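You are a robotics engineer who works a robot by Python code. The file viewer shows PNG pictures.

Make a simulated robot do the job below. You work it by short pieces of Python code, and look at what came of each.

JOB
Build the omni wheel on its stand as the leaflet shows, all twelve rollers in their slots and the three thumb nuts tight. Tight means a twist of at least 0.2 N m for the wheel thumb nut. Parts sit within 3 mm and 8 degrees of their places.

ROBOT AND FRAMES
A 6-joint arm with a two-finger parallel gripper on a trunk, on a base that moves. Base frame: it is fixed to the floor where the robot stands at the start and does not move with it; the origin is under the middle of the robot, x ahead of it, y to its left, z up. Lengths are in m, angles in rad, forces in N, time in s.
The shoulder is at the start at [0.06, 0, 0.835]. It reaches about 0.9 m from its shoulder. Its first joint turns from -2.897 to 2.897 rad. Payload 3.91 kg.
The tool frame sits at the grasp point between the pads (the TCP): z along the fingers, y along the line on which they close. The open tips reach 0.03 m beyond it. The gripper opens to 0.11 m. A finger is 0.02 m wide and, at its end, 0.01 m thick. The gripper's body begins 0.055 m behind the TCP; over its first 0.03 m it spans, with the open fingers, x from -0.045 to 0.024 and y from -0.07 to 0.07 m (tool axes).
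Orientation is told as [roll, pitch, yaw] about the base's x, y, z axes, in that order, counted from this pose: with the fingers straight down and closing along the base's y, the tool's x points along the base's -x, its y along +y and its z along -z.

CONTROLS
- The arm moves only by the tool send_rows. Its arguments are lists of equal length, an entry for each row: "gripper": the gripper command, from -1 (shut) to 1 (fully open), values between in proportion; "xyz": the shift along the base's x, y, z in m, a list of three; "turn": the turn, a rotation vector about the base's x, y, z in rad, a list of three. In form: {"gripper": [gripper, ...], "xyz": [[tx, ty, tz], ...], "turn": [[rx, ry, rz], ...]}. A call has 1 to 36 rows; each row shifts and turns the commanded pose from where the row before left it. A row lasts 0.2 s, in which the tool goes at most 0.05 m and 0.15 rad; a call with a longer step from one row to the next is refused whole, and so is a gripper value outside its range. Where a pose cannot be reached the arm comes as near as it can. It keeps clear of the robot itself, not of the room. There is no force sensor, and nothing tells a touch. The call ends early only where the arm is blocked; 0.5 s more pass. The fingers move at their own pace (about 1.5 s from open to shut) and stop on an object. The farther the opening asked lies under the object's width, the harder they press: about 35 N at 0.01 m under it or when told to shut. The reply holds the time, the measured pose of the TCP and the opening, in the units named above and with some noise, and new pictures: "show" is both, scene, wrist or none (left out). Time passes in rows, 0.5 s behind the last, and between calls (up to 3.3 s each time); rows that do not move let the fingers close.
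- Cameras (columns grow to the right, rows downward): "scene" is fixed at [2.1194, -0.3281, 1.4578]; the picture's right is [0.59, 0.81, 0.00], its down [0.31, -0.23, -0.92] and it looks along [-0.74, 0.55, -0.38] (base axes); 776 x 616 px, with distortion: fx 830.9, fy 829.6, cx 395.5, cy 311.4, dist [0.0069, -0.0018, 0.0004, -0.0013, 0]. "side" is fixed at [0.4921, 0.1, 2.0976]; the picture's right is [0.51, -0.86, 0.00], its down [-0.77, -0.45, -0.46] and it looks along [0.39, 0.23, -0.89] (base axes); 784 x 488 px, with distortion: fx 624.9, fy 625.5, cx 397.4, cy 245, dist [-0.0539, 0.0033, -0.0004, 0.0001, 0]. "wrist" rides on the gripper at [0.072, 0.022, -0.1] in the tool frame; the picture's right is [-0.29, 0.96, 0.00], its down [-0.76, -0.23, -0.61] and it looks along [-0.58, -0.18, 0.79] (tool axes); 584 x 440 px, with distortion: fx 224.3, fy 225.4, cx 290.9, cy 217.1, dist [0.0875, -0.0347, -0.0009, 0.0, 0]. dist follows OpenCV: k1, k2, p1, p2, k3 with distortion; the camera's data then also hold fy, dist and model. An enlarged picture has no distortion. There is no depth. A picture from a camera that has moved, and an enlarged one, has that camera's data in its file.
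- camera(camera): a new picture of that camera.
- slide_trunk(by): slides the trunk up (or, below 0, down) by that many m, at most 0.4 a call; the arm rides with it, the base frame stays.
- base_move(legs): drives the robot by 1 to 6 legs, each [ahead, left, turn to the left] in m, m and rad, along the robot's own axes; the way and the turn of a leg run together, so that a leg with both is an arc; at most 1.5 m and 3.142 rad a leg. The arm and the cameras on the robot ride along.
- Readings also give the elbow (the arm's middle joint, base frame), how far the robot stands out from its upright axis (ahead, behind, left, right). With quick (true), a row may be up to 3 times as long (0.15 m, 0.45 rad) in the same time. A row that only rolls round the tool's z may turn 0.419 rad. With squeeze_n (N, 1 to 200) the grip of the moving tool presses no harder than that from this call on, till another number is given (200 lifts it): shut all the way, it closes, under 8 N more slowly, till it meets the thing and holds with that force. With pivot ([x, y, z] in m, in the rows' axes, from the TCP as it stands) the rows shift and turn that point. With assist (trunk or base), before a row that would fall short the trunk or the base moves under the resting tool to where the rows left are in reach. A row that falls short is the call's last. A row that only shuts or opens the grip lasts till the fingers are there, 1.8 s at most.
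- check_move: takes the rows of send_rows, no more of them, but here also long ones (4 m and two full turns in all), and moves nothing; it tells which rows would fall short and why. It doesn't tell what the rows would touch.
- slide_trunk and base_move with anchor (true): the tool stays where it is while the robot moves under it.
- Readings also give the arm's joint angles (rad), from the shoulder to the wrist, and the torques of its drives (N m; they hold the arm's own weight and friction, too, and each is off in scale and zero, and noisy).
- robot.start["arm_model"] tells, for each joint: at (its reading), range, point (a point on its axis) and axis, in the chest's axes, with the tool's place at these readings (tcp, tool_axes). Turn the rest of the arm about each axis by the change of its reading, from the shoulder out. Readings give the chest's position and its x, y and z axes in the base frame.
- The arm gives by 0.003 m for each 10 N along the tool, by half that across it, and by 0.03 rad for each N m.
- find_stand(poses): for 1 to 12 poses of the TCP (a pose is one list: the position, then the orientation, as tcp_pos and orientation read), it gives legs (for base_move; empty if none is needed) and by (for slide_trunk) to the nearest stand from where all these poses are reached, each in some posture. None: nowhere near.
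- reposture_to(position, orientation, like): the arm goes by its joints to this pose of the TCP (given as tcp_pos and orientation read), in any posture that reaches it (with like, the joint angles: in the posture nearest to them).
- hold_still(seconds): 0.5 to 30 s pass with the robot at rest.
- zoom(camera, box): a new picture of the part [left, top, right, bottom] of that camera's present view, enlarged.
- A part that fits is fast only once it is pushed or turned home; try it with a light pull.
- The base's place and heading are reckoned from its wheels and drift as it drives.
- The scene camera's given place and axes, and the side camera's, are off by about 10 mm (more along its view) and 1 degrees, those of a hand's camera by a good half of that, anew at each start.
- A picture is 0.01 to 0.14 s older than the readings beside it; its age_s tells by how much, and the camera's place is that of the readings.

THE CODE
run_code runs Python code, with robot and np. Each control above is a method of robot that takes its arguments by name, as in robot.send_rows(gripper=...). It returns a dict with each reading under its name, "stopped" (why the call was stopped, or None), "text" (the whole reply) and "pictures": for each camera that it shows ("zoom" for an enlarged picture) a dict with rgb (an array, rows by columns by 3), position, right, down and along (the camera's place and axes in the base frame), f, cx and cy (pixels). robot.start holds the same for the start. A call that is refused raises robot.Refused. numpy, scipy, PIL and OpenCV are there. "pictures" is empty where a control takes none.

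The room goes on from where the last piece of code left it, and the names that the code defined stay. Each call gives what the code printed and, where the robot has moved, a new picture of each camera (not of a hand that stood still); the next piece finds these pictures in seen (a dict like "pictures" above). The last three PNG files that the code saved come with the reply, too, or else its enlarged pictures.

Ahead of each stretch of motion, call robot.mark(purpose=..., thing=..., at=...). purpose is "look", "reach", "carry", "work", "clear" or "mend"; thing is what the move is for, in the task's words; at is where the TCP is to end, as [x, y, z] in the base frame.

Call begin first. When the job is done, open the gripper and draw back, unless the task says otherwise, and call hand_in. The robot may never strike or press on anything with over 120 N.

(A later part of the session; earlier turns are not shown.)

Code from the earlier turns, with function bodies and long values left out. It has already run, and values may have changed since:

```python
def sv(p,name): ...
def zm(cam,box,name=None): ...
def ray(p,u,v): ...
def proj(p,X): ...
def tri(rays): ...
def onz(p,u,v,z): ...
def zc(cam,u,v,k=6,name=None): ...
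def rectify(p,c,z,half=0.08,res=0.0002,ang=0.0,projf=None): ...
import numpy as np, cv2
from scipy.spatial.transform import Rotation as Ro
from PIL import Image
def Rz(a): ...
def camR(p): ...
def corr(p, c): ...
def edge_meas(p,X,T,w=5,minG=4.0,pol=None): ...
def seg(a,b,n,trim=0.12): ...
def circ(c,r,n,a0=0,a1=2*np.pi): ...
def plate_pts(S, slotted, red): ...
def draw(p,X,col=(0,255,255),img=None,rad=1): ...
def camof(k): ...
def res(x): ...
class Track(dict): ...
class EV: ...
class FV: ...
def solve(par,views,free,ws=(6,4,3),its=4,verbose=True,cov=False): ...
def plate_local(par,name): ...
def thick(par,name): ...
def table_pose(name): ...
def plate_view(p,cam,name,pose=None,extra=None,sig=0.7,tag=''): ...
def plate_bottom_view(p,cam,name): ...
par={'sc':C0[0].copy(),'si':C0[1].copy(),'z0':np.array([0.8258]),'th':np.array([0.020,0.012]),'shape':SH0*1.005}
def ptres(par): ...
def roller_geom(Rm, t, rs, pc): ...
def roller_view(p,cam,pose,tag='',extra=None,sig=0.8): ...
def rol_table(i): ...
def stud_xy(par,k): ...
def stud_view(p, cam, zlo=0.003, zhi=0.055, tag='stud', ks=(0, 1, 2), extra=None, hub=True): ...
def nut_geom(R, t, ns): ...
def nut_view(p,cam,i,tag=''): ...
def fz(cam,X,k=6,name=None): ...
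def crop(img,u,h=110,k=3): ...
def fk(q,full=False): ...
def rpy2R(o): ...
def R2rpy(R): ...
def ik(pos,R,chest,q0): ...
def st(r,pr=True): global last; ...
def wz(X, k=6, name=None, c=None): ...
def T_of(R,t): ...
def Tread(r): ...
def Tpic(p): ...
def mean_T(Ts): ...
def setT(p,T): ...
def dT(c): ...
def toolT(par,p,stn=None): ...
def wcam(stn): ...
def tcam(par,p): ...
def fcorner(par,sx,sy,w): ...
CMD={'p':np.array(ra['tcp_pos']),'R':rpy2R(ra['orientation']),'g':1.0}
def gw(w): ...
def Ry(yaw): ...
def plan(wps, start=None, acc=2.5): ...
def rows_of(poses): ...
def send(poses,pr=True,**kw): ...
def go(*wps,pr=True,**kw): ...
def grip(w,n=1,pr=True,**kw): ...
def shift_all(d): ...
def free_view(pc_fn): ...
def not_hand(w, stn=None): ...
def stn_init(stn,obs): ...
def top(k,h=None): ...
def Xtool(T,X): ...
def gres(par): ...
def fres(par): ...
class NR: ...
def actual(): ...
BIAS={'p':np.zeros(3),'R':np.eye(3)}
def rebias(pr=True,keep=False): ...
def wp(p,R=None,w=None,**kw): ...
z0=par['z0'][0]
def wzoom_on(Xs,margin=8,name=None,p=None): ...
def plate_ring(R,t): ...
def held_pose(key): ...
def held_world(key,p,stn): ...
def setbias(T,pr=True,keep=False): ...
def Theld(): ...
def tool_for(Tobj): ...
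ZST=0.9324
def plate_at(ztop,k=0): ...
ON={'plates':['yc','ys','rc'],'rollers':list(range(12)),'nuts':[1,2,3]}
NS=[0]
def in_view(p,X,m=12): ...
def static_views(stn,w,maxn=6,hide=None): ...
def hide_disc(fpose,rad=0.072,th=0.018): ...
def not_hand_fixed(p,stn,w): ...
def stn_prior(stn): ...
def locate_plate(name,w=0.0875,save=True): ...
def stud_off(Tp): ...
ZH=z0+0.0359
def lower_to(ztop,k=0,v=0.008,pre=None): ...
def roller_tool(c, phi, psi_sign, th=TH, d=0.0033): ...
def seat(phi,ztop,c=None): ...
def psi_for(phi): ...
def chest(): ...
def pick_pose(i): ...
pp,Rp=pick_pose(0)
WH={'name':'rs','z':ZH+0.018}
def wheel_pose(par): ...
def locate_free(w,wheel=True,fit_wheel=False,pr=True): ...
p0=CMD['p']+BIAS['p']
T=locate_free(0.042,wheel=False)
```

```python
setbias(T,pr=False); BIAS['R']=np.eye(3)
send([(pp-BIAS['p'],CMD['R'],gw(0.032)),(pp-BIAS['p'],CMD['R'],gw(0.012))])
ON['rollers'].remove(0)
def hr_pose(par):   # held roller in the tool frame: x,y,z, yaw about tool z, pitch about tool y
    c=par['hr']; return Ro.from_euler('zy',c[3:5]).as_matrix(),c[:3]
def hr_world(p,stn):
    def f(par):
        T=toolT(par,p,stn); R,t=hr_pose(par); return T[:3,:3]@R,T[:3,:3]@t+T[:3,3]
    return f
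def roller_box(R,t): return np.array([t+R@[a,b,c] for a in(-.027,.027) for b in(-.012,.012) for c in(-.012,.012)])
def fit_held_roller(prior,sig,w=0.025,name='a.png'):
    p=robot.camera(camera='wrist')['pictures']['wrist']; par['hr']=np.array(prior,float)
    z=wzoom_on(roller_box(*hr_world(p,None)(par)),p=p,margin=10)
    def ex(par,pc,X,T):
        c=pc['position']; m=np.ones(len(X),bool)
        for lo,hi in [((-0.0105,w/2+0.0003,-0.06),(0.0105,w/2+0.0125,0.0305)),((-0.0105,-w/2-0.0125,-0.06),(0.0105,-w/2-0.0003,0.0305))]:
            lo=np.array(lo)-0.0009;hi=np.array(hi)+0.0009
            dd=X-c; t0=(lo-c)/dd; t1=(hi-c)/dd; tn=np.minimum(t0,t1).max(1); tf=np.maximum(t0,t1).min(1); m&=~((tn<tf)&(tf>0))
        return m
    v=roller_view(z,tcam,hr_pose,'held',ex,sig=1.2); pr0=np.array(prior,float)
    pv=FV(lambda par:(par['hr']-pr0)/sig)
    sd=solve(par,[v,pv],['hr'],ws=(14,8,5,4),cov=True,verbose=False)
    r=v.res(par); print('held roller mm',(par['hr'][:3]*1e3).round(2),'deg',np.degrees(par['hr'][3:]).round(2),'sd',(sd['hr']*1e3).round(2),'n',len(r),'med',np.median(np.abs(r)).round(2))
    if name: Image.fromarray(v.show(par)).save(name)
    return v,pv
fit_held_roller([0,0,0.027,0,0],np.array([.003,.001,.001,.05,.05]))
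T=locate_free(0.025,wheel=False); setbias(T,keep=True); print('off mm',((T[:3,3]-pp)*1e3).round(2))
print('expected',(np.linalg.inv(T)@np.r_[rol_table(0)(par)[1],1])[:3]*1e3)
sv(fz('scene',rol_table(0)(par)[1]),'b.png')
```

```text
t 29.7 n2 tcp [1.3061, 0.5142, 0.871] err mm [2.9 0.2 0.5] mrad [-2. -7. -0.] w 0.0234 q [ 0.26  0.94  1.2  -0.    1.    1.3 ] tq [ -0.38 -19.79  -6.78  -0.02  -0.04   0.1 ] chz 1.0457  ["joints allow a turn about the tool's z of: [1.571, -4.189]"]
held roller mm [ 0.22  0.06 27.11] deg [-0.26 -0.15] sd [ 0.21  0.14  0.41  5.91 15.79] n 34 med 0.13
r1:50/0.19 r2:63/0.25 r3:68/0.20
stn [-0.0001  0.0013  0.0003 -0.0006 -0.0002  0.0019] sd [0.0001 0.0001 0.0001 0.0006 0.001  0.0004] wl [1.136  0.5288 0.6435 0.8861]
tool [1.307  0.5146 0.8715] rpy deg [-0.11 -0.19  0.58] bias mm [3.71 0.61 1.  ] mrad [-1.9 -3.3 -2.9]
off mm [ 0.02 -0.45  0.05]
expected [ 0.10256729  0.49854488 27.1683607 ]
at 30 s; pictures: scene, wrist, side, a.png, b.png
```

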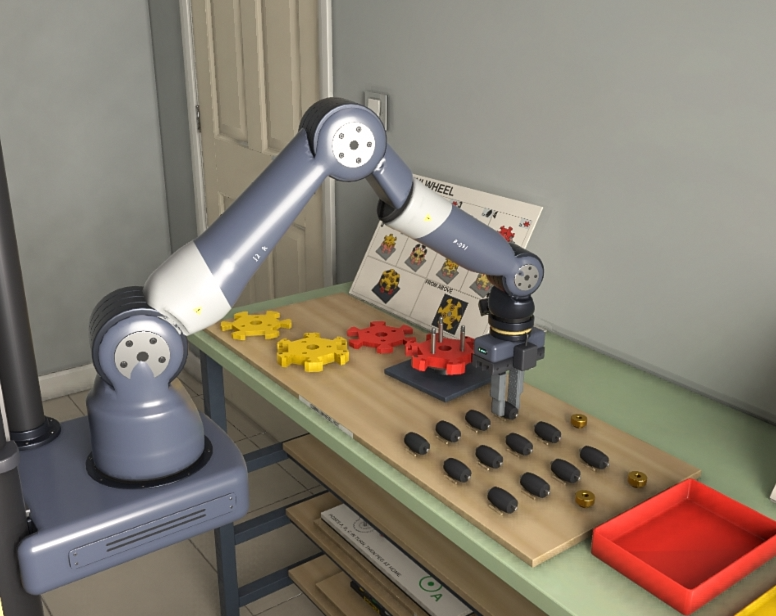

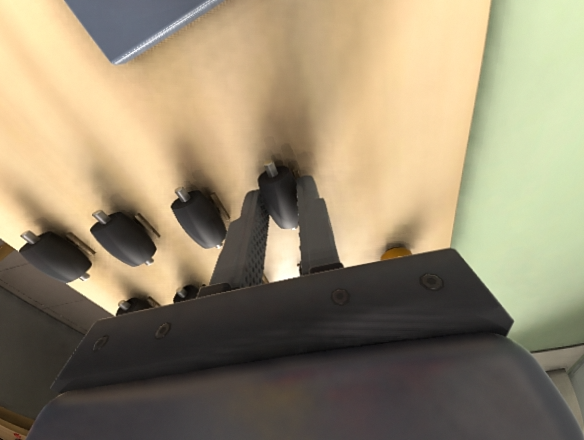

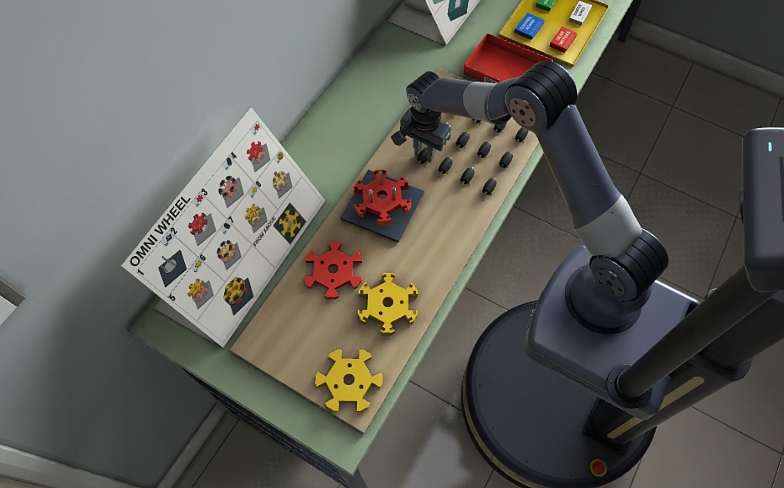

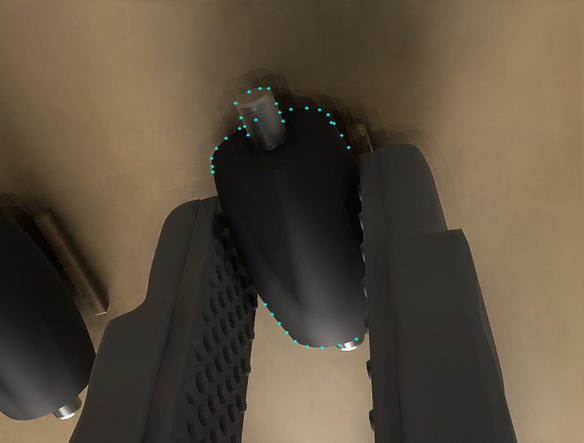

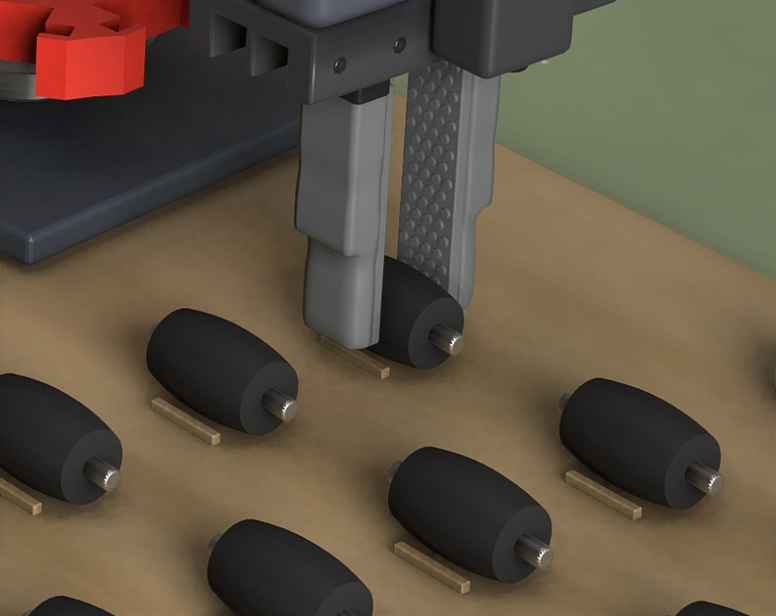

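```python
def box_pts(lo,hi,step=0.005):
    g=[np.linspace(a,b,max(2,int(np.ceil((b-a)/step))+1)) for a,b in zip(lo,hi)]; G=np.array(np.meshgrid(*g,indexing='ij')).reshape(3,-1).T
    return G[((G==np.array(lo))|(G==np.array(hi))).any(1)]
BODY=np.vstack([box_pts((-0.045,-0.07,-0.125),(0.024,0.07,-0.055),0.01),box_pts((0.055,0.003,-0.135),(0.1,0.048,-0.088),0.01),box_pts((-0.045,-0.045,-0.255),(0.045,0.045,-0.125),0.02)])
def hand_pts(w):
    f=np.vstack([box_pts((-0.01,w/2,0),(0.01,w/2+0.01,0.03),0.003),box_pts((-0.011,w/2,-0.055),(0.011,w/2+0.015,0),0.004)])
    return np.vstack([f,f*[1,-1,1]])
LF=np.array([[0.667,0.637,0.83],[1.08,0.661,0.83],[0.659,0.788,1.085]]); ln=np.cross(LF[1]-LF[0],LF[2]-LF[0]); ln/=np.linalg.norm(ln)
WROL=[]   # rollers in the wheel: (R,t)
def d_cyl(X,c,r,zlo,zhi):
    a=np.linalg.norm(X[:,:2]-c[:2],axis=1)-r; b=np.maximum(zlo-X[:,2],X[:,2]-zhi)
    return np.where((a<0)&(b<0),np.maximum(a,b),np.hypot(np.maximum(a,0),np.maximum(b,0)))
def d_plate(X,R,t,red,th):
    L=(X-t)@R; r=np.linalg.norm(L[:,:2],axis=1); a=(np.arctan2(L[:,1],L[:,0])-(np.pi/6 if red else 0)+np.pi/6)%(np.pi/3)-np.pi/6
    rho,tan=r*np.cos(a),np.abs(r*np.sin(a)); d2=np.minimum(rho-0.044,np.hypot(np.maximum(0.019-tan,0),np.maximum(rho-0.0645,0))-1e-9*((tan>0.019)&(rho<0.0645))*1e6); d2=np.maximum(d2,r-0.0712)
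    b=np.maximum(-th-L[:,2],L[:,2]); return np.where((d2<0)&(b<0),np.maximum(d2,b),np.hypot(np.maximum(d2,0),np.maximum(b,0)))
def d_roller(X,R,t):
    L=(X-t)@R; s=np.abs(L[:,0]); r=np.linalg.norm(L[:,1:],axis=1); rr=0.0125-0.0023*np.minimum(s/0.018,1)**2
    return np.minimum(np.hypot(np.maximum(s-0.018,0),np.maximum(r-rr,0))+np.minimum(r-rr,0)*(s<0.018),np.hypot(np.maximum(s-0.026,0),np.maximum(r-0.003,0)))
STACK=[('rs',ZH+0.018)]; WNUT=[]
def dists(X):
    D={'board':X[:,2].min()-z0,'base':d_cyl(X,par['st'],0.105,z0,z0+0.012).min(),'studs':min(d_cyl(X,stud_xy(par,k),0.004,ZH,ZST).min() for k in range(3))}
    D['stack']=min(d_plate(X,Rz(par['st'][2]),np.r_[par['st'][:2],z],n[0]=='r',0.018 if n[1]=='s' else 0.01).min() for n,z in STACK)
    if ON['plates']: D['plates']=min(d_plate(X,*table_pose(k)(par),k[0]=='r',thick(par,k)).min() for k in ON['plates'])
    if ON['rollers']: D['rollers']=min(d_roller(X,*rol_table(i)(par)).min() for i in ON['rollers'])
    if WROL: D['wrol']=min(d_roller(X,R,t).min() for R,t in WROL)
    if ON['nuts']: D['nuts']=min(d_cyl(X,par['n%d'%i],0.013,z0,z0+0.015).min() for i in ON['nuts'])
    if WNUT: D['wnut']=min(d_cyl(X,c,0.013,c[2]-0.015,c[2]).min() for c in WNUT)
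    D['leaflet']=np.hypot(np.maximum((X-LF[0])@ln,0),np.maximum(X[:,0]-1.085,0)).min()
    D['tray']=np.linalg.norm(np.maximum(np.maximum(np.array([1.605,0.35,0.8])-X,X-np.array([1.8,0.6,0.875])),0),axis=1).min()
    return D
def clearance(poses,held=None,wheld=None,skip=0,pr=True):
    prev=(CMD['p'],CMD['R'],CMD['g']); out={}; q=np.array(last['joint angles']); ch=chest(); qs=[]
    for n,cur in enumerate(poses):
        for u in(0.33,0.66,1.0):
            if n<skip: continue
            p=prev[0]+u*(cur[0]-prev[0])+BIAS['p']; R=Ro.from_rotvec(u*Ro.from_matrix(cur[1]@prev[1].T).as_rotvec()).as_matrix()@prev[1]; w=wheld or (prev[2]+u*(cur[2]-prev[2])+1)*0.055
            for nm,X in(('f',hand_pts(w)),('b',BODY),('h',held)):
                if X is None: continue
                for k,d in dists(X@R.T+p).items():
                    if d<out.get(nm+'-'+k,(0.02,))[0]: out[nm+'-'+k]=(d,n)
        prev=cur
    if pr: print('clear mm:',{k:(round(float(v[0])*1e3,1),v[1]) for k,v in out.items()},'of',len(poses))
    return out
def roller_pts():
    R,t=hr_pose(par); X=[]
    for s,r in[(0,.0125),(.009,.012),(-.009,.012),(.018,.0102),(-.018,.0102),(.026,.003),(-.026,.003)]:
        c=circ((0,0,0),r,12)[0]; X.append(np.c_[np.full(12,s),c[:,0],c[:,1]])
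    return np.vstack(X)@R.T+t
def notch_phi(k): return par['wl'][2]+np.radians((30 if WH['name'][0]=='r' else 0)+60*k)
def place_tool(k,h,th):
    # tool pose that puts the held roller's centre h above the plate top in notch k
    phi=notch_phi(k); ps_,sg=psi_for(phi); c=seat(phi,par['wl'][3]+0.0035+h,par['wl'][:2]); T=roller_tool(c,phi,sg,th,0.03)
    Rh,t=hr_pose(par); R=T[:3,:3]@Rh.T; return T_of(R,c-R@t)
def roller_err(k,Tt):
    phi=notch_phi(k); R,t=hr_pose(par); c=Xtool(Tt,t)[0]; ax=Tt[:3,:3]@R[:,0]; Q=Rz(phi); L=(c-np.r_[par['wl'][:2],par['wl'][3]])@Q; a=ax@Q; a=a*np.sign(a[1])
    e=np.array([L[0]-0.058,L[1],L[2]])*1e3; print('roller: radial %.2f axial %.2f height %.2f mm; yaw %.2f pitch %.2f deg'%(*e,np.degrees(a[0]),np.degrees(a[2]))); return e
def carry_roller(k,th,hov=0.016,dry=False):
    Tg=place_tool(k,hov,th); p0=CMD['p']+BIAS['p']; c=par['wl'][:2]
    d=Tg[:2,3]-p0[:2]; s=np.clip((c-p0[:2])@d/(d@d),0,1); near=np.linalg.norm(p0[:2]+s*d-c)<0.062
    zc_=max(Tg[2,3]+0.022,ZST+0.06 if near else 0)
    BIAS['R']=np.eye(3)
    ps=plan([wp(np.r_[p0[:2],p0[2]+0.7*(zc_-p0[2])],v=0.035,b=0.035),wp(np.r_[p0[:2]+0.45*d,zc_],Ro.from_rotvec(0.45*Ro.from_matrix(Tg[:3,:3]@CMD['R'].T).as_rotvec()).as_matrix()@CMD['R'],b=0.04),wp(np.r_[Tg[:2,3],zc_],Tg[:3,:3],b=0.014),wp(Tg[:3,3],Tg[:3,:3],v=0.015)])
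    o=clearance(ps,roller_pts(),0.024,skip=2); cm=robot.check_move(**rows_of(ps))['text']
    if dry or 'every row is in reach' not in cm or min([v[0] for v in o.values()]+[1])<0.002: print('NOT RUN',cm); return False
    robot.mark(purpose='carry',thing='roller',at=[float(x) for x in place_tool(k,-0.0025,th)[:3,3]]); send(ps); return True
def look_roller(k,keep=False):
    hr0=par['hr'].copy(); fit_held_roller(hr0,np.array([.0007,.0003,.0004,.02,.02]))
    NS[0]+=1; stn='s%d'%NS[0]; par[stn]=np.zeros(6)
    p=robot.camera(camera='wrist')['pictures']['wrist']; X=plate_ring(*wheel_pose(par)); nh=not_hand(0.025)
    def ex(par,pc,X,T):
        m=nh(par,pc,X,T)
        for R,t in WROL+[hr_world(p,stn)(par)]:
            for s in np.linspace(0.7,0.995,30): m&=d_roller(pc['position']+(X-pc['position'])*s,R,t)>0.0008
        for j in range(3):
            for s in np.linspace(0.4,0.995,50): m&=d_cyl(pc['position']+(X-pc['position'])*s,stud_xy(par,j),0.004,ZH,ZST)>0.0008
        return m
    v=plate_view(wzoom_on(X[in_view(p,X,0)],p=p),wcam(stn),WH['name'],wheel_pose,ex,tag='wheel')
    sd=solve(par,[v,stn_prior(stn)],[stn],ws=(10,5,3),cov=True)
    Tt=toolT(par,p,stn); setbias(Tt,keep=keep); Image.fromarray(v.show(par)).save('b.png'); sv(fz('scene',hr_world(p,stn)(par)[1]),'c.png')
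    return roller_err(k,Tt)
setbias(T,pr=False); par['hr']=np.array([0.00015,0.00005,0.02715,-0.004,0.0]); HR0=par['hr'].copy()
BIAS['p']=np.array([0.003,0.0009,0.001])
if carry_roller(4,np.radians(25)): e=look_roller(4)
```

```text
clear mm: {'f-studs': (7.7, 8), 'h-studs': (16.7, 8), 'h-stack': (6.0, 9), 'f-stack': (12.6, 9)} of 10
t 32.2 n10 tcp [1.1759, 0.4734, 0.9257] err mm [1.1 1.  0.1] mrad [-1. -3. -7.] w 0.0234 q [0.15 0.62 1.68 0.56 0.59 0.36] tq [ -0.7  -15.69  -6.07   0.3   -0.28   0.11] chz 1.0457  ["joints allow a turn about the tool's z of: [2.618, -3.316]"]
held roller mm [ 0.21 -0.01 27.22] deg [-0.1   0.24] sd [0.14 0.1  0.25 4.66 7.  ] n 37 med 0.1
wheel:164/0.13
tool [1.1772 0.4726 0.9257] rpy deg [24.92 -0.09 36.25] bias mm [2.35 0.15 0.03] mrad [ 0.8 -3.4 -7.3]
roller: radial 0.27 axial -0.87 height 14.92 mm; yaw 0.43 pitch -0.09 deg
at 32 s; pictures: scene, wrist, side, a.png, b.png, c.png
```

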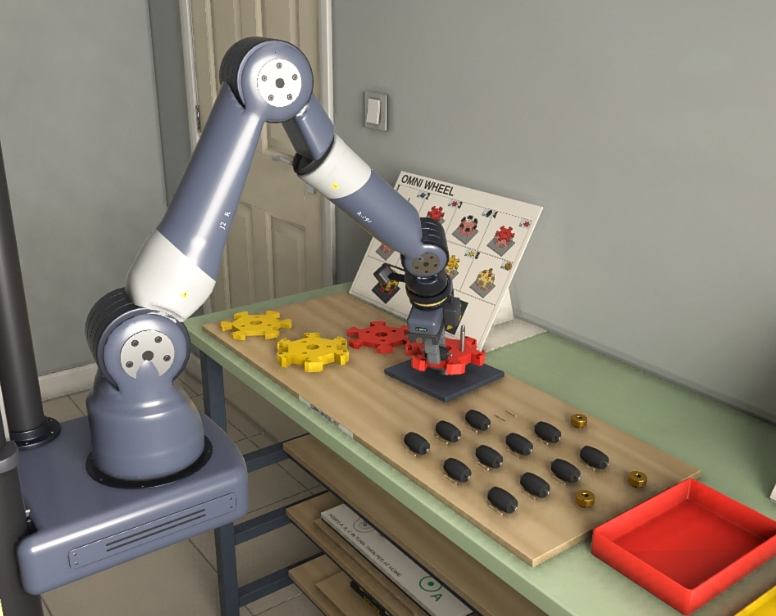

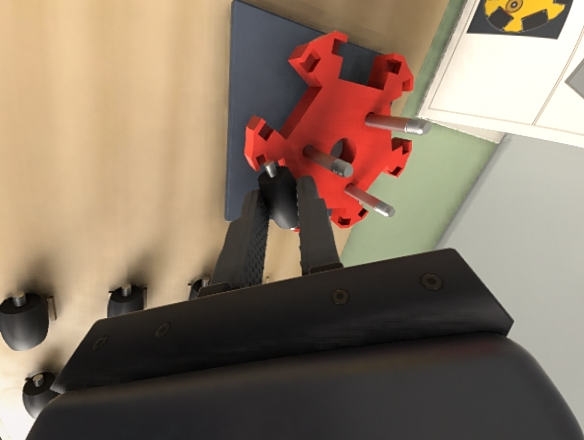

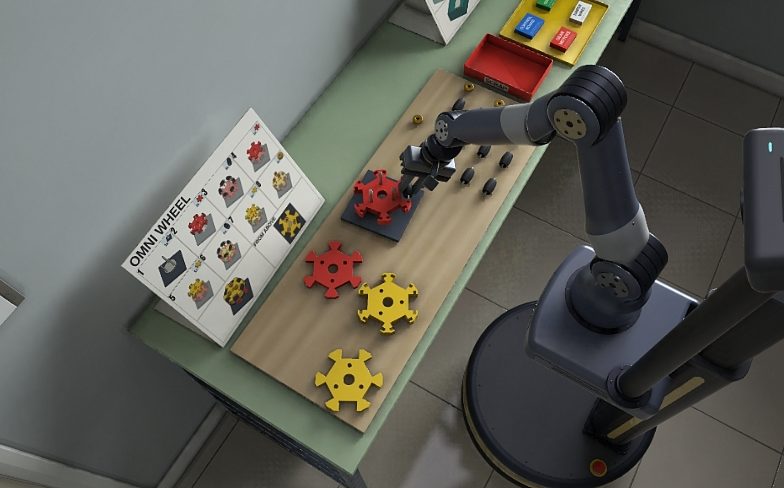

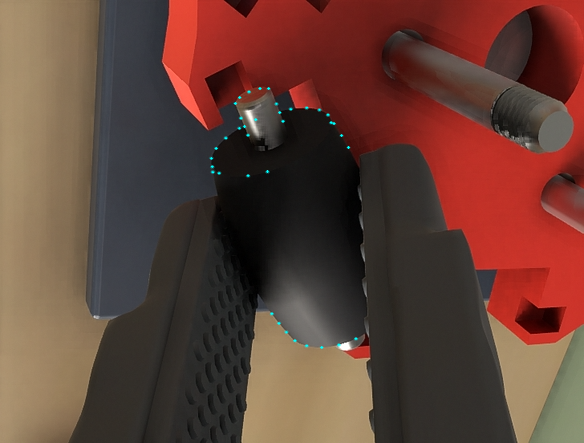

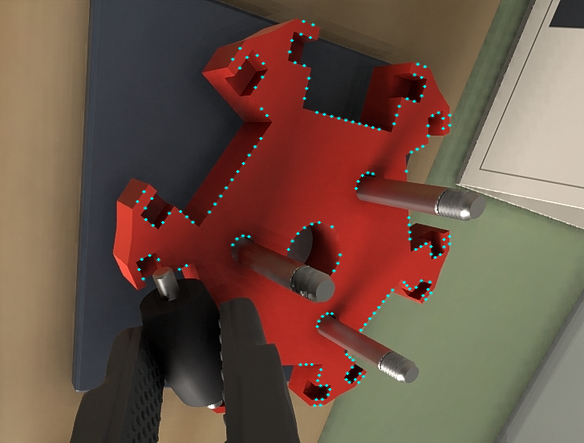

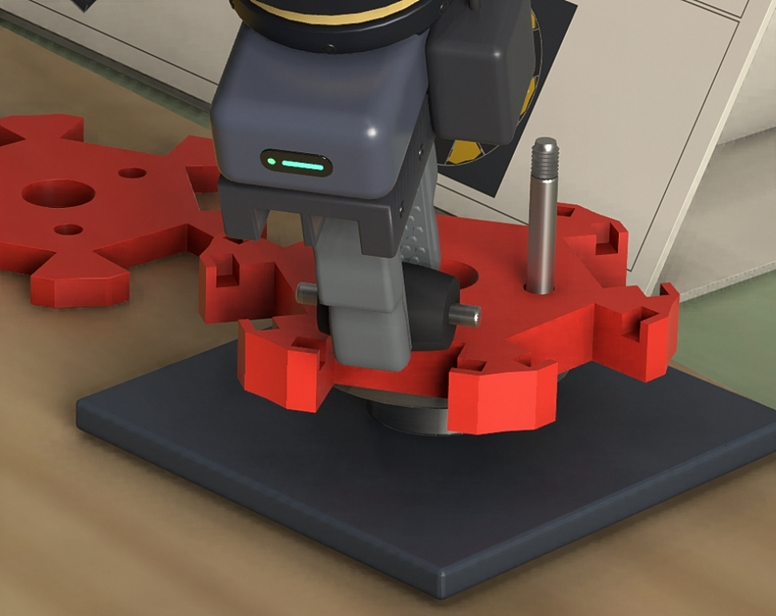

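```python
def insert_roller(k,th,h=-0.0021):
    A=place_tool(k,0.0125,th); B=place_tool(k,h,th); R=BIAS['R'].T@B[:3,:3]; g=CMD['g']
    zs=[0.0125,0.0095,0.0045,0.0005,h]
    send([(np.r_[B[:2,3],B[2,3]+z-h]-BIAS['p'],R,g) for z in zs])
    return look_roller(k,keep=True)
e=insert_roller(4,np.radians(25))
```

```text
t 33.4 n5 tcp [1.178, 0.4739, 0.9091] err mm [2.6 0.8 0.5] mrad [-3. -5. -3.] w 0.0234 q [0.15 0.66 1.69 0.59 0.56 0.31] tq [  0.05 -15.6   -5.78   0.25  -0.15   0.11] chz 1.0457  ["joints allow a turn about the tool's z of: [2.618, -3.316]"]
held roller mm [ 0.15 -0.03 27.28] deg [-0.35  0.03] sd [ 0.2   0.1   0.28  5.89 12.37] n 31 med 0.26
wheel:171/0.15
tool [1.178  0.4735 0.9097] rpy deg [24.86 -0.06 36.75] bias mm [2.53 0.38 1.05] mrad [-2.3 -3.3 -6. ]
roller: radial -0.02 axial 0.28 height -1.16 mm; yaw -0.21 pitch 0.18 deg
at 33 s; pictures: scene, wrist, side, a.png, b.png, c.png
```

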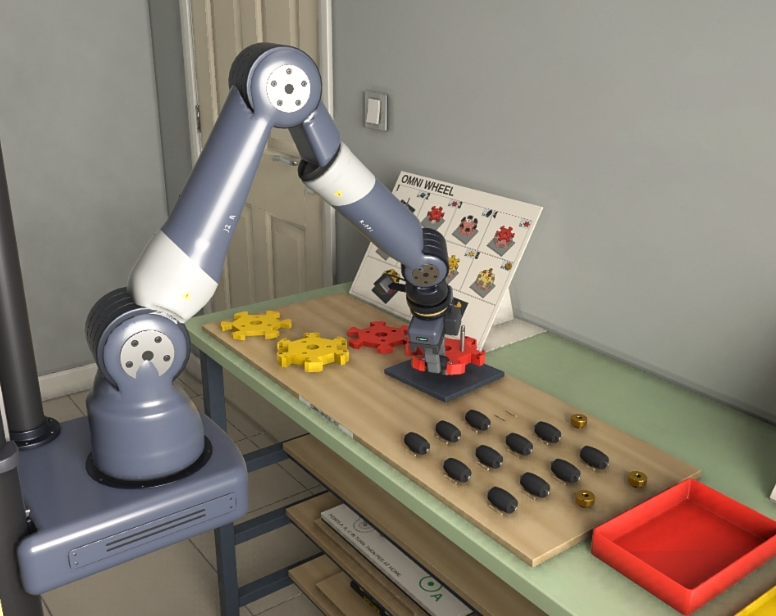

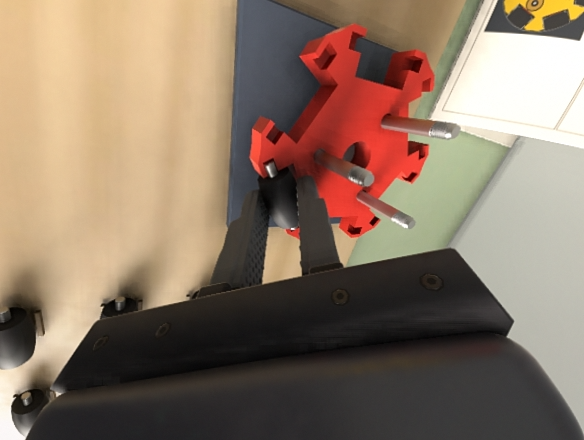

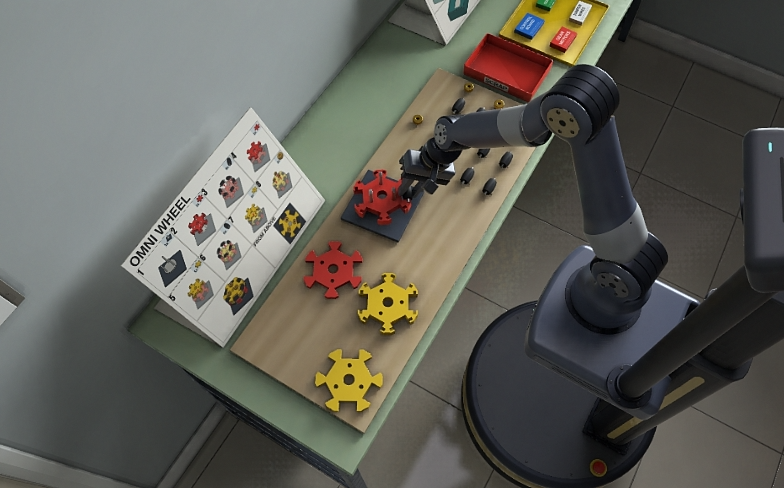

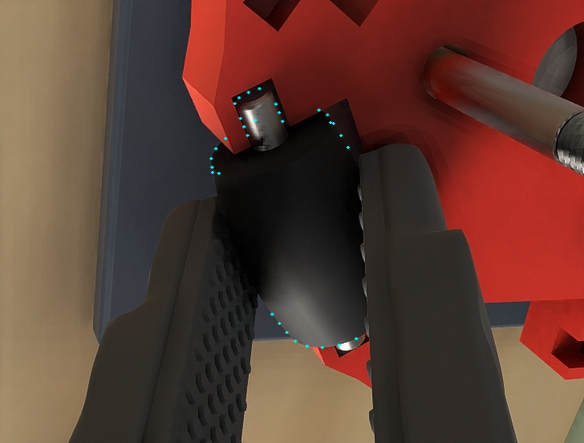

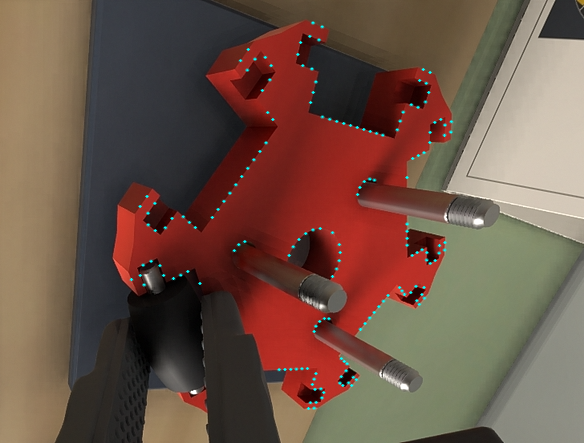

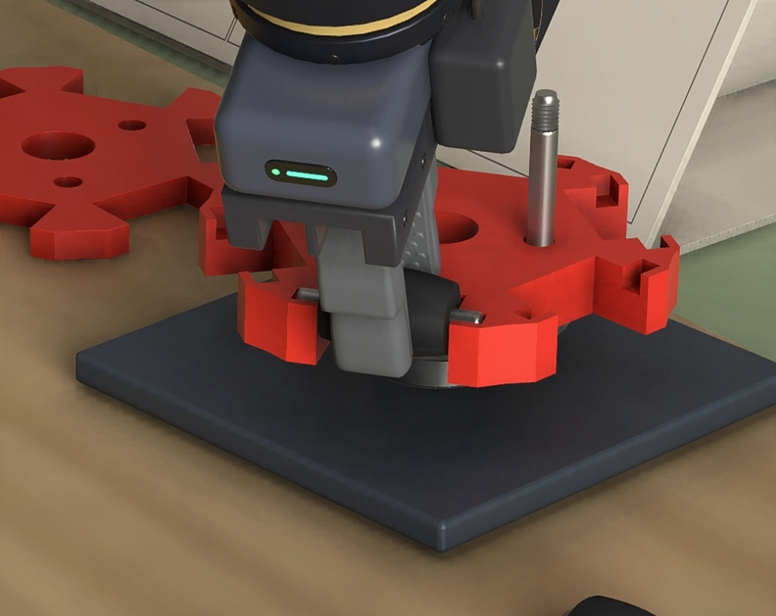

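```python
PB=np.array([0.0035,0.0009,0.0009])
def release_roller(k,w=0.031):
    robot.mark(purpose='clear',thing='roller',at=[float(x) for x in CMD['p']+BIAS['p']-0.035*CMD['R'][:,2]])
    grip(w,pr=False); phi=notch_phi(k); WROL.append((Rz(phi+np.pi/2),seat(phi,par['wl'][3],par['wl'][:2])))
def retreat_wps(pxy,Rn,wn,zlow):
    # back out along the fingers, then over to pxy
    p0=CMD['p']+BIAS['p']; p1=p0-0.04*CMD['R'][:,2]; c=par['wl'][:2]
    d=pxy-p1[:2]; s=np.clip((c-p1[:2])@d/(d@d),0,1); near=np.linalg.norm(p1[:2]+s*d-c)<0.075
    zc_=max(p1[2]+0.005,ZST+0.055 if near else 0)
    if near: p1=p0-(zc_-0.012-p0[2])/-CMD['R'][2,2]*CMD['R'][:,2]; d=pxy-p1[:2]
    w=[dict(p=p1-BIAS['p'],v=0.03,b=0.014)]
    Rm=lambda u:Ro.from_rotvec(u*Ro.from_matrix(Rn@CMD['R'].T).as_rotvec()).as_matrix()@CMD['R']
    if near: w.append(dict(p=np.r_[p1[:2]+0.5*d,zc_+0.003]-BIAS['p'],R=Rm(0.5),g=(CMD['g']+gw(wn))/2,b=0.05))
    return w,max(zlow,zc_-0.03)
def to_roller(i,pre=None):
    pp,Rp=pick_pose(i)
    w,zt=pre or retreat_wps(pp[:2],Rp,0.04,0.925)
    BIAS.update(p=PB.copy(),R=np.eye(3))
    ps=plan(w+[wp(np.r_[pp[:2],zt],Rp,0.04,b=0.025),wp(pp+[0,0,0.012],Rp,0.04,b=0.002,v=0.03),wp(pp,Rp,0.04,v=0.008)])
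    o=clearance(ps,skip=1); cm=robot.check_move(**rows_of(ps))['text']
    if 'every row is in reach' not in cm or min([v[0] for k,v in o.items() if not(k in('f-wrol','f-stack','f-studs') and v[1]<3)]+[1])<0.002: print('NOT RUN',cm); return False
    robot.mark(purpose='reach',thing='roller',at=[float(x) for x in pp]); send(ps); return True
def grasp_roller(i):
    pp,Rp=pick_pose(i); T=locate_free(0.04,wheel=False,pr=False); off=T[:3,3]-pp; setbias(T); print('off mm',(off*1e3).round(2))
    rows=[(CMD['p'],CMD['R'],gw(0.012))]
    if abs(off[0])>0.003 or abs(off[1])>0.0012 or abs(off[2])>0.0007: rows=[(pp-BIAS['p'],CMD['R'],gw(0.032)),(pp-BIAS['p'],CMD['R'],gw(0.012))]
    r=send(rows,pr=False); ON['rollers'].remove(i)
    T=locate_free(0.025,wheel=False,pr=False); setbias(T,pr=False); ex=(np.linalg.inv(T)@np.r_[rol_table(i)(par)[1],1])[:3]; print('w',r['grip_width'],'expected',(ex*1e3).round(2))
    fit_held_roller([ex[0],0,ex[2],0,0],np.array([.0002,.0002,.00015,.02,.01]))
    return 0.0215<r['grip_width']<0.026
def check_wheel(save='c.png'):
    vs=[plate_view(fz(c,wheel_pose(par)[1]),c[:2],WH['name'],wheel_pose,tag='w'+c[:2]) for c in('scene','side')]
    solve(par,vs,['wl'],ws=(5,3),verbose=False); out=[]
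    for j,(R,t) in enumerate(WROL):
        if abs(t[2]-par['wl'][3])>0.01: continue
        a=np.arctan2(*(t[:2]-par['wl'][:2])[::-1]); k=int(round((a-notch_phi(0))/(np.pi/3)))%6; phi=notch_phi(k); par['tmp']=np.array([0,0,-0.0035])
        pose=lambda par:(Rz(phi+np.pi/2),np.r_[par['wl'][:2],par['wl'][3]]+Rz(phi)@(par['tmp']+[0.058,0,0]))
        def ex(par,pc,X,T):
            m=np.ones(len(X),bool)
            for s in np.linspace(0.9,0.9995,120): m&=d_plate(pc['position']+(X-pc['position'])*s,*wheel_pose(par),WH['name'][0]=='r',0.05)>0.0003
            return m
        rv=[roller_view(v.p,v.cam,pose,'',ex) for v in vs]
        solve(par,rv+[FV(lambda par:(par['tmp']-[0,0,-0.0035])/0.002)],['tmp'],ws=(6,3),verbose=False); out.append((k,(par['tmp']*1e3).round(1).tolist()))
    print('wheel',par['wl'].round(4),'rollers (radial, axial, height)',out)
    if save: Image.fromarray(np.hstack([vs[0].p['rgb'][100:520,120:660],vs[1].p['rgb'][34:454,160:620]])).save(save)
release_roller(4)
if to_roller(1):
    print(grasp_roller(1)); check_wheel()
```

```text
t 34.2 n1 tcp [1.178, 0.4744, 0.9094] err mm [2.6 1.3 0.8] mrad [ 2.  3. -5.] w 0.0314 q [0.15 0.66 1.69 0.61 0.56 0.3 ] tq [ -0.43 -15.7   -5.66   0.2   -0.15   0.13] chz 1.0457  ["joints allow a turn about the tool's z of: [2.618, -3.316]"]
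clear mm: {'f-studs': (13.0, 1), 'f-stack': (17.0, 1), 'f-wrol': (10.6, 1), 'f-rollers': (7.5, 10), 'f-board': (9.3, 10)} of 11
t 36.9 n11 tcp [1.3066, 0.4548, 0.8706] err mm [2.4 0.7 0.1] mrad [ 2.  2. -4.] w 0.0402 q [0.29 0.82 1.45 0.   0.87 1.27] tq [  0.16 -18.29  -5.61   0.02  -0.1    0.08] chz 1.0457  ["joints allow a turn about the tool's z of: [1.745, -4.189]"]
tool [1.3061 0.4546 0.8712] rpy deg [0.14 0.09 0.52] bias mm [1.92 0.45 0.69] mrad [ 2.4  1.6 -4. ]
off mm [-1.58 -0.45 -0.21]
t 37.6 n1 tcp [1.3052, 0.4543, 0.8712] err mm [1.  0.2 0.7] mrad [-0.  2. -4.] w 0.0232 q [0.29 0.82 1.45 0.   0.87 1.27] tq [ -0.26 -17.74  -5.7   -0.01  -0.02   0.09] chz 1.0457  ["joints allow a turn about the tool's z of: [1.745, -4.189]"]
w 0.0232 expected [-2.09  0.6  27.17]
held roller mm [-2.03  0.02 27.17] deg [-0.21 -0.09] sd [0.09 0.07 0.13 4.54 8.33] n 31 med 0.1
True
wheel [1.136  0.5288 0.6438 0.886 ] rollers (radial, axial, height) [(4, [-0.2, 0.3, -3.8])]
at 38 s; pictures: scene, wrist, side, a.png, c.png
```

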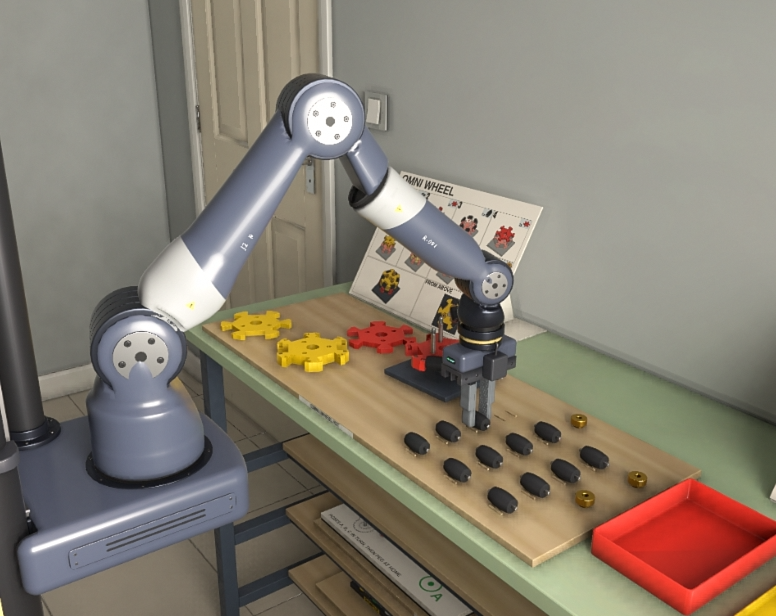

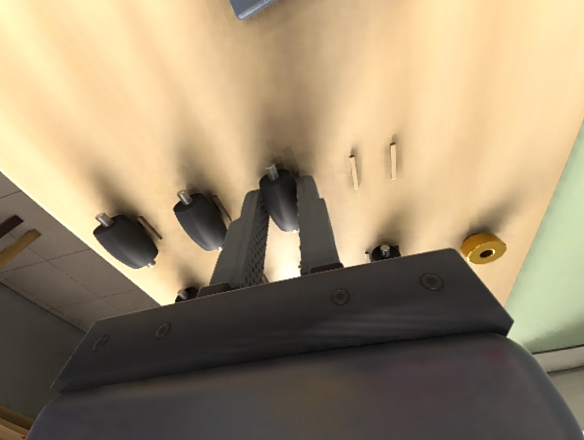

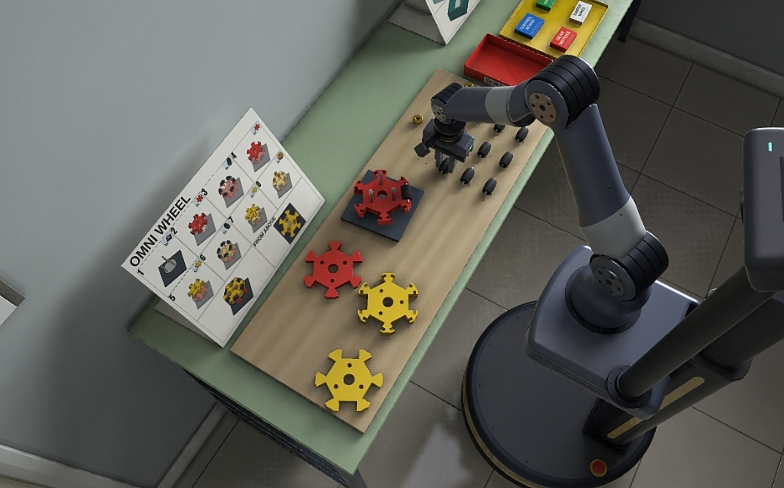

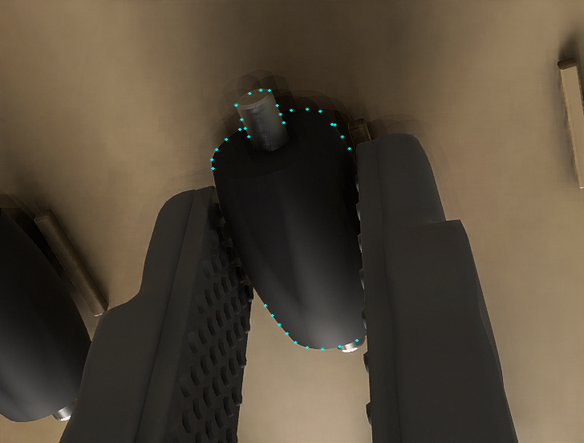

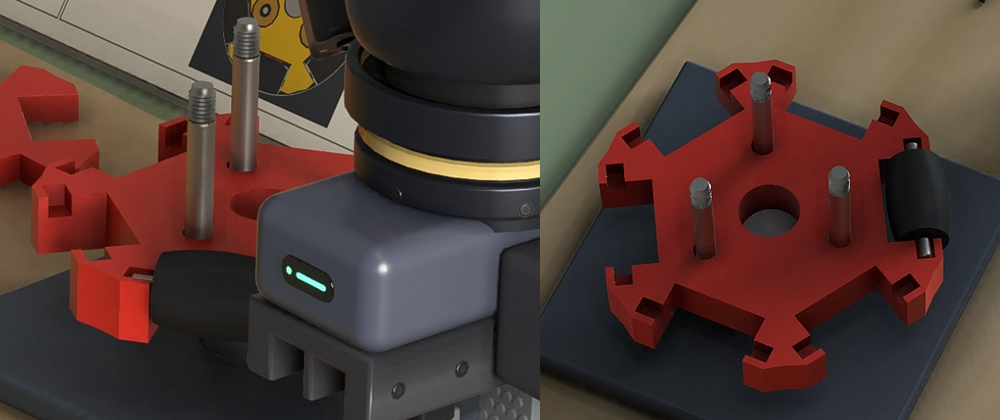

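```python
SB=np.array([0.002,0.0006,0.0008])
def carry_roller(k,th,hov=0.0155,dry=False):
    Tg=place_tool(k,hov,th); p0=CMD['p']+BIAS['p']; c=par['wl'][:2]
    d=Tg[:2,3]-p0[:2]; s=np.clip((c-p0[:2])@d/(d@d),0,1); near=np.linalg.norm(p0[:2]+s*d-c)<0.064
    zc_=max(Tg[2,3]+0.024,ZST+0.056 if near else 0)
    first=dict(p=CMD['p']+[0,0,0.7*(zc_-p0[2])],v=0.035,b=0.035)
    BIAS.update(p=SB.copy(),R=np.eye(3))
    ps=plan([first,wp(np.r_[p0[:2]+0.45*d,zc_],Ro.from_rotvec(0.45*Ro.from_matrix(Tg[:3,:3]@CMD['R'].T).as_rotvec()).as_matrix()@CMD['R'],b=0.04),wp(np.r_[Tg[:2,3],zc_],Tg[:3,:3],b=0.014),wp(Tg[:3,3]+[0,0,0.005],Tg[:3,:3],v=0.022,b=0.001),wp(Tg[:3,3],Tg[:3,:3],v=0.004)])
    o=clearance(ps,roller_pts(),0.024,skip=2); cm=robot.check_move(**rows_of(ps))['text']
    if dry or 'every row is in reach' not in cm or min([v[0] for v in o.values()]+[1])<0.002: print('NOT RUN',cm); return False
    robot.mark(purpose='carry',thing='roller',at=[float(x) for x in place_tool(k,-0.0025,th)[:3,3]]); send(ps); return True
def put_roller(k,deg,h=None):
    th=np.radians(deg); d=0.03-par['hr'][2]
    if h is None: h=-min(0.003,(0.014*np.sin(th)-d-0.0011)/np.cos(th))
    if not carry_roller(k,th): return False
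    e=look_roller(k)
    if max(abs(e[0]),abs(e[1]))>4: print('large offset'); return False
    e=insert_roller(k,th,h)
    return abs(e[0])<0.9 and abs(e[1])<1.3 and e[2]<max(h*1e3+1.3,0)
ok=put_roller(5,25); print(ok)
```

```text
clear mm: {'f-studs': (8.3, 14), 'h-studs': (16.5, 14), 'f-stack': (11.1, 16), 'h-stack': (5.5, 16), 'h-wrol': (18.0, 16)} of 17
t 41.5 n17 tcp [1.2054, 0.5348, 0.9253] err mm [ 2.2  0.2 -0.1] mrad [-3.  1.  1.] w 0.0232 q [ 0.22  0.95  1.06  0.42  1.32 -0.48] tq [  0.03 -20.34  -7.29   0.39   0.37   0.12] chz 1.0457  ["joints allow a turn about the tool's z of: [3.491, -2.443]"]
held roller mm [-2.04 -0.01 27.21] deg [-0.18 -0.02] sd [0.15 0.1  0.25 3.93 5.31] n 41 med 0.08
wheel:146/0.14
tool [1.2042 0.5356 0.9261] rpy deg [25.13  0.43 96.69] bias mm [1.02 0.95 0.7 ] mrad [-4.7  1.7 -0.7]
roller: radial -0.99 axial 0.37 height 15.37 mm; yaw 0.04 pitch -0.34 deg
t 42.7 n5 tcp [1.2051, 0.5351, 0.9076] err mm [ 0.9  0.9 -0.2] mrad [-0.  3. -1.] w 0.0232 q [ 0.22  0.97  1.08  0.43  1.27 -0.51] tq [ -0.48 -20.96  -6.53   0.39   0.18   0.1 ] chz 1.0457  ["joints allow a turn about the tool's z of: [3.491, -2.443]"]
held roller mm [-2.13 -0.02 27.33] deg [-0.13 -0.11] sd [0.18 0.1  0.27 4.23 6.23] n 36 med 0.13
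wheel:146/0.16
tool [1.2054 0.5355 0.9081] rpy deg [25.18 -0.15 96.71] bias mm [1.18 1.26 0.28] mrad [-1.   5.4 -1.1]
roller: radial 0.08 axial 0.49 height -2.67 mm; yaw 0.10 pitch 0.30 deg
True
at 43 s; pictures: scene, wrist, side, a.png, b.png, c.png
```

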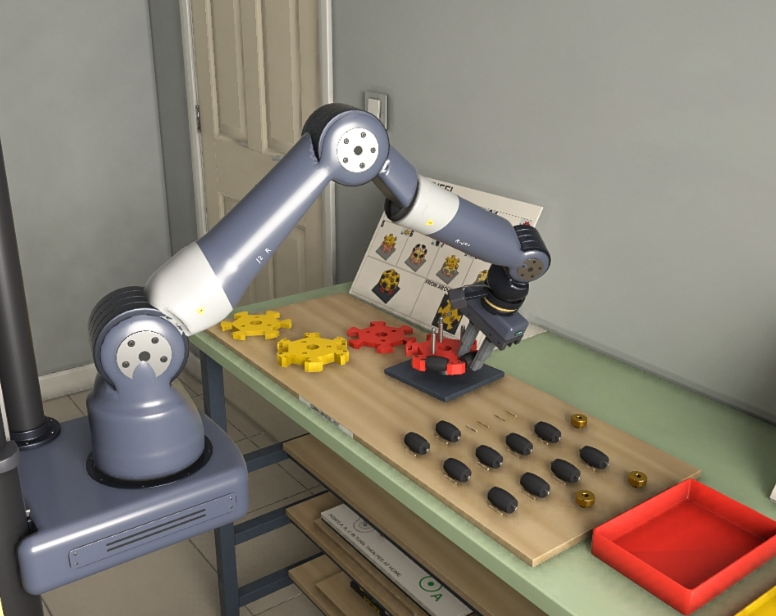

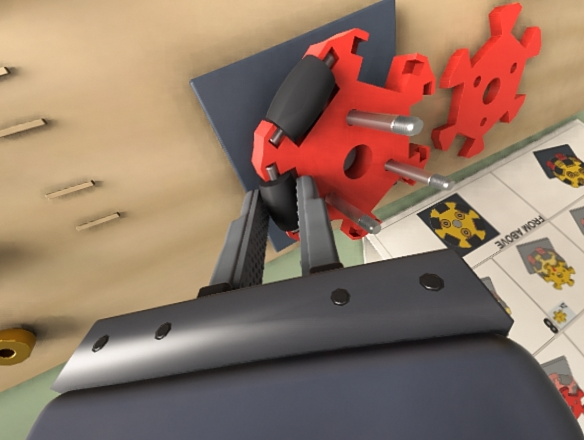

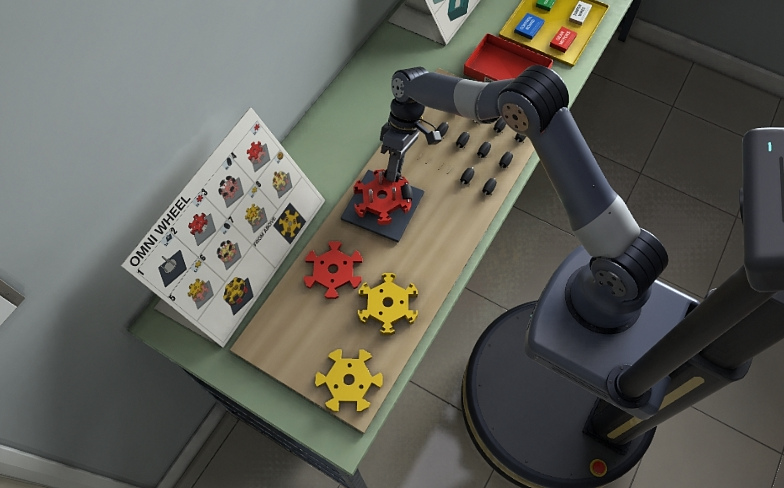

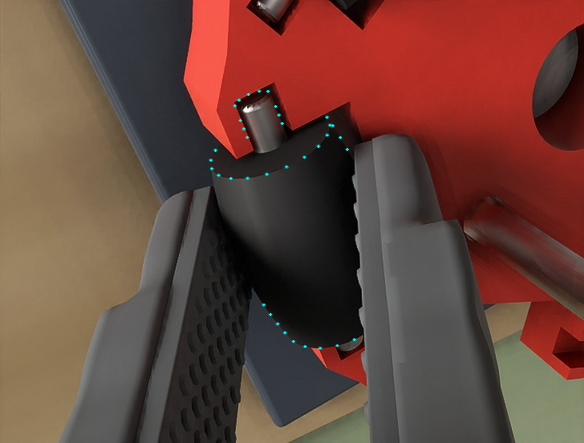

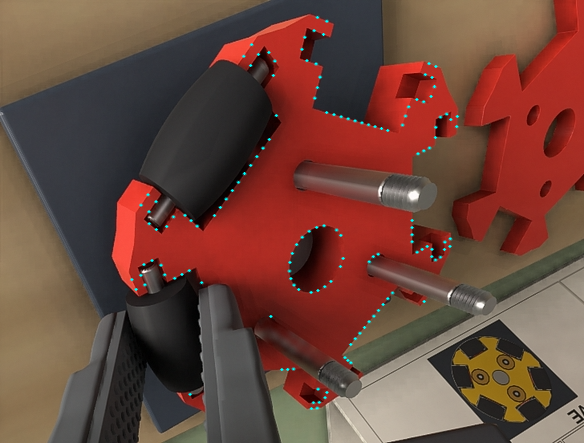

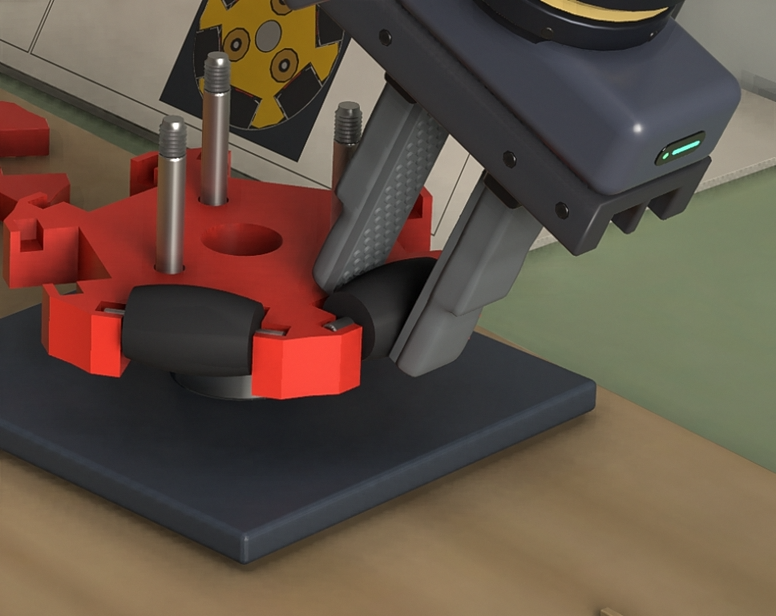

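```python
PB=np.array([0.0023,0.0007,0.0008]); SB=np.array([0.0016,0.0008,0.0007])
release_roller(5)
ok=to_roller(2) and grasp_roller(2)
if ok:
    check_wheel(None); ok=put_roller(3,25)
print(ok)
```

```text
t 43.6 n1 tcp [1.2052, 0.5347, 0.908] err mm [1.  0.5 0.2] mrad [-0.  3. -1.] w 0.0311 q [ 0.22  0.97  1.08  0.43  1.27 -0.51] tq [ -0.42 -20.52  -6.74   0.36   0.25   0.11] chz 1.0457  ["joints allow a turn about the tool's z of: [3.491, -2.443]"]
clear mm: {'f-studs': (14.0, 1), 'f-stack': (17.1, 1), 'f-wrol': (10.0, 1), 'f-rollers': (7.5, 17), 'f-board': (9.3, 17)} of 18
t 47.6 n18 tcp [1.3073, 0.3945, 0.8717] err mm [1.2 0.1 1.1] mrad [-4. -2. -1.] w 0.0394 q [ 0.33  0.72  1.66 -0.    0.77  1.23] tq [ -0.43 -16.2   -4.92   0.01  -0.12   0.08] chz 1.0457  ["joints allow a turn about the tool's z of: [1.745, -4.189]"]
tool [1.3081 0.3952 0.8712] rpy deg [-0.24 -0.15  0.68] bias mm [2.02 0.85 0.58] mrad [-4.1 -2.7 -1.2]
off mm [-0.28  0.15 -0.22]
t 48.3 n1 tcp [1.3073, 0.3943, 0.8715] err mm [ 1.2 -0.1  0.9] mrad [-4. -2. -1.] w 0.0233 q [ 0.33  0.72  1.66 -0.    0.77  1.23] tq [ -0.31 -16.15  -5.33  -0.02   0.     0.08] chz 1.0457  ["joints allow a turn about the tool's z of: [1.745, -4.189]"]
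w 0.0233 expected [-0.36  0.35 26.62]
held roller mm [-0.42 -0.05 26.55] deg [-0.11 -0.12] sd [0.09 0.08 0.13 4.32 6.84] n 32 med 0.16
wheel [1.1363 0.5289 0.6436 0.886 ] rollers (radial, axial, height) [(4, [-0.2, 0.2, -3.6]), (5, [-0.5, -0.0, -3.5])]
clear mm: {'f-studs': (6.1, 7), 'h-studs': (15.5, 6), 'h-stack': (5.6, 9), 'f-stack': (11.6, 9), 'h-wrol': (17.8, 9)} of 10
t 50.6 n10 tcp [1.1076, 0.4645, 0.9252] err mm [ 0.4 -0.2  0.3] mrad [-1.  1. -3.] w 0.0233 q [-0.23  0.6   1.72 -0.52  0.52  2.63] tq [ -0.46 -15.29  -6.11  -0.21  -0.27   0.08] chz 1.0457  ["joints allow a turn about the tool's z of: [0.349, -5.585]"]
held roller mm [-0.51 -0.03 26.49] deg [-0.11 -0.  ] sd [0.15 0.1  0.26 4.7  7.86] n 35 med 0.08
wheel:157/0.15
tool [1.1087 0.4644 0.9258] rpy deg [ 25.11   0.14 -23.36] bias mm [ 1.5  -0.22  0.91] mrad [ 1.6 -0.9 -3.2]
roller: radial 0.95 axial 0.44 height 15.80 mm; yaw 0.14 pitch -0.09 deg
t 51.9 n5 tcp [1.11, 0.4652, 0.909] err mm [ 2.8 -0.5  1.4] mrad [ 1.  2. -7.] w 0.0233 q [-0.23  0.64  1.73 -0.56  0.48  2.67] tq [ -0.57 -14.66  -5.52  -0.35  -0.33   0.17] chz 1.0457  ["joints allow a turn about the tool's z of: [0.349, -5.585]"]
held roller mm [-0.54 -0.03 26.5 ] deg [-0.21 -0.11] sd [0.17 0.11 0.28 4.58 8.86] n 30 med 0.16
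wheel:153/0.13
tool [1.1097 0.4656 0.909 ] rpy deg [ 25.11   0.14 -23.31] bias mm [ 2.59 -0.14  1.39] mrad [ 4.  -0.3 -4.7]
roller: radial -0.55 axial 0.98 height -1.02 mm; yaw 0.03 pitch 0.05 deg
True
at 52 s; pictures: scene, wrist, side, a.png, b.png, c.png
```

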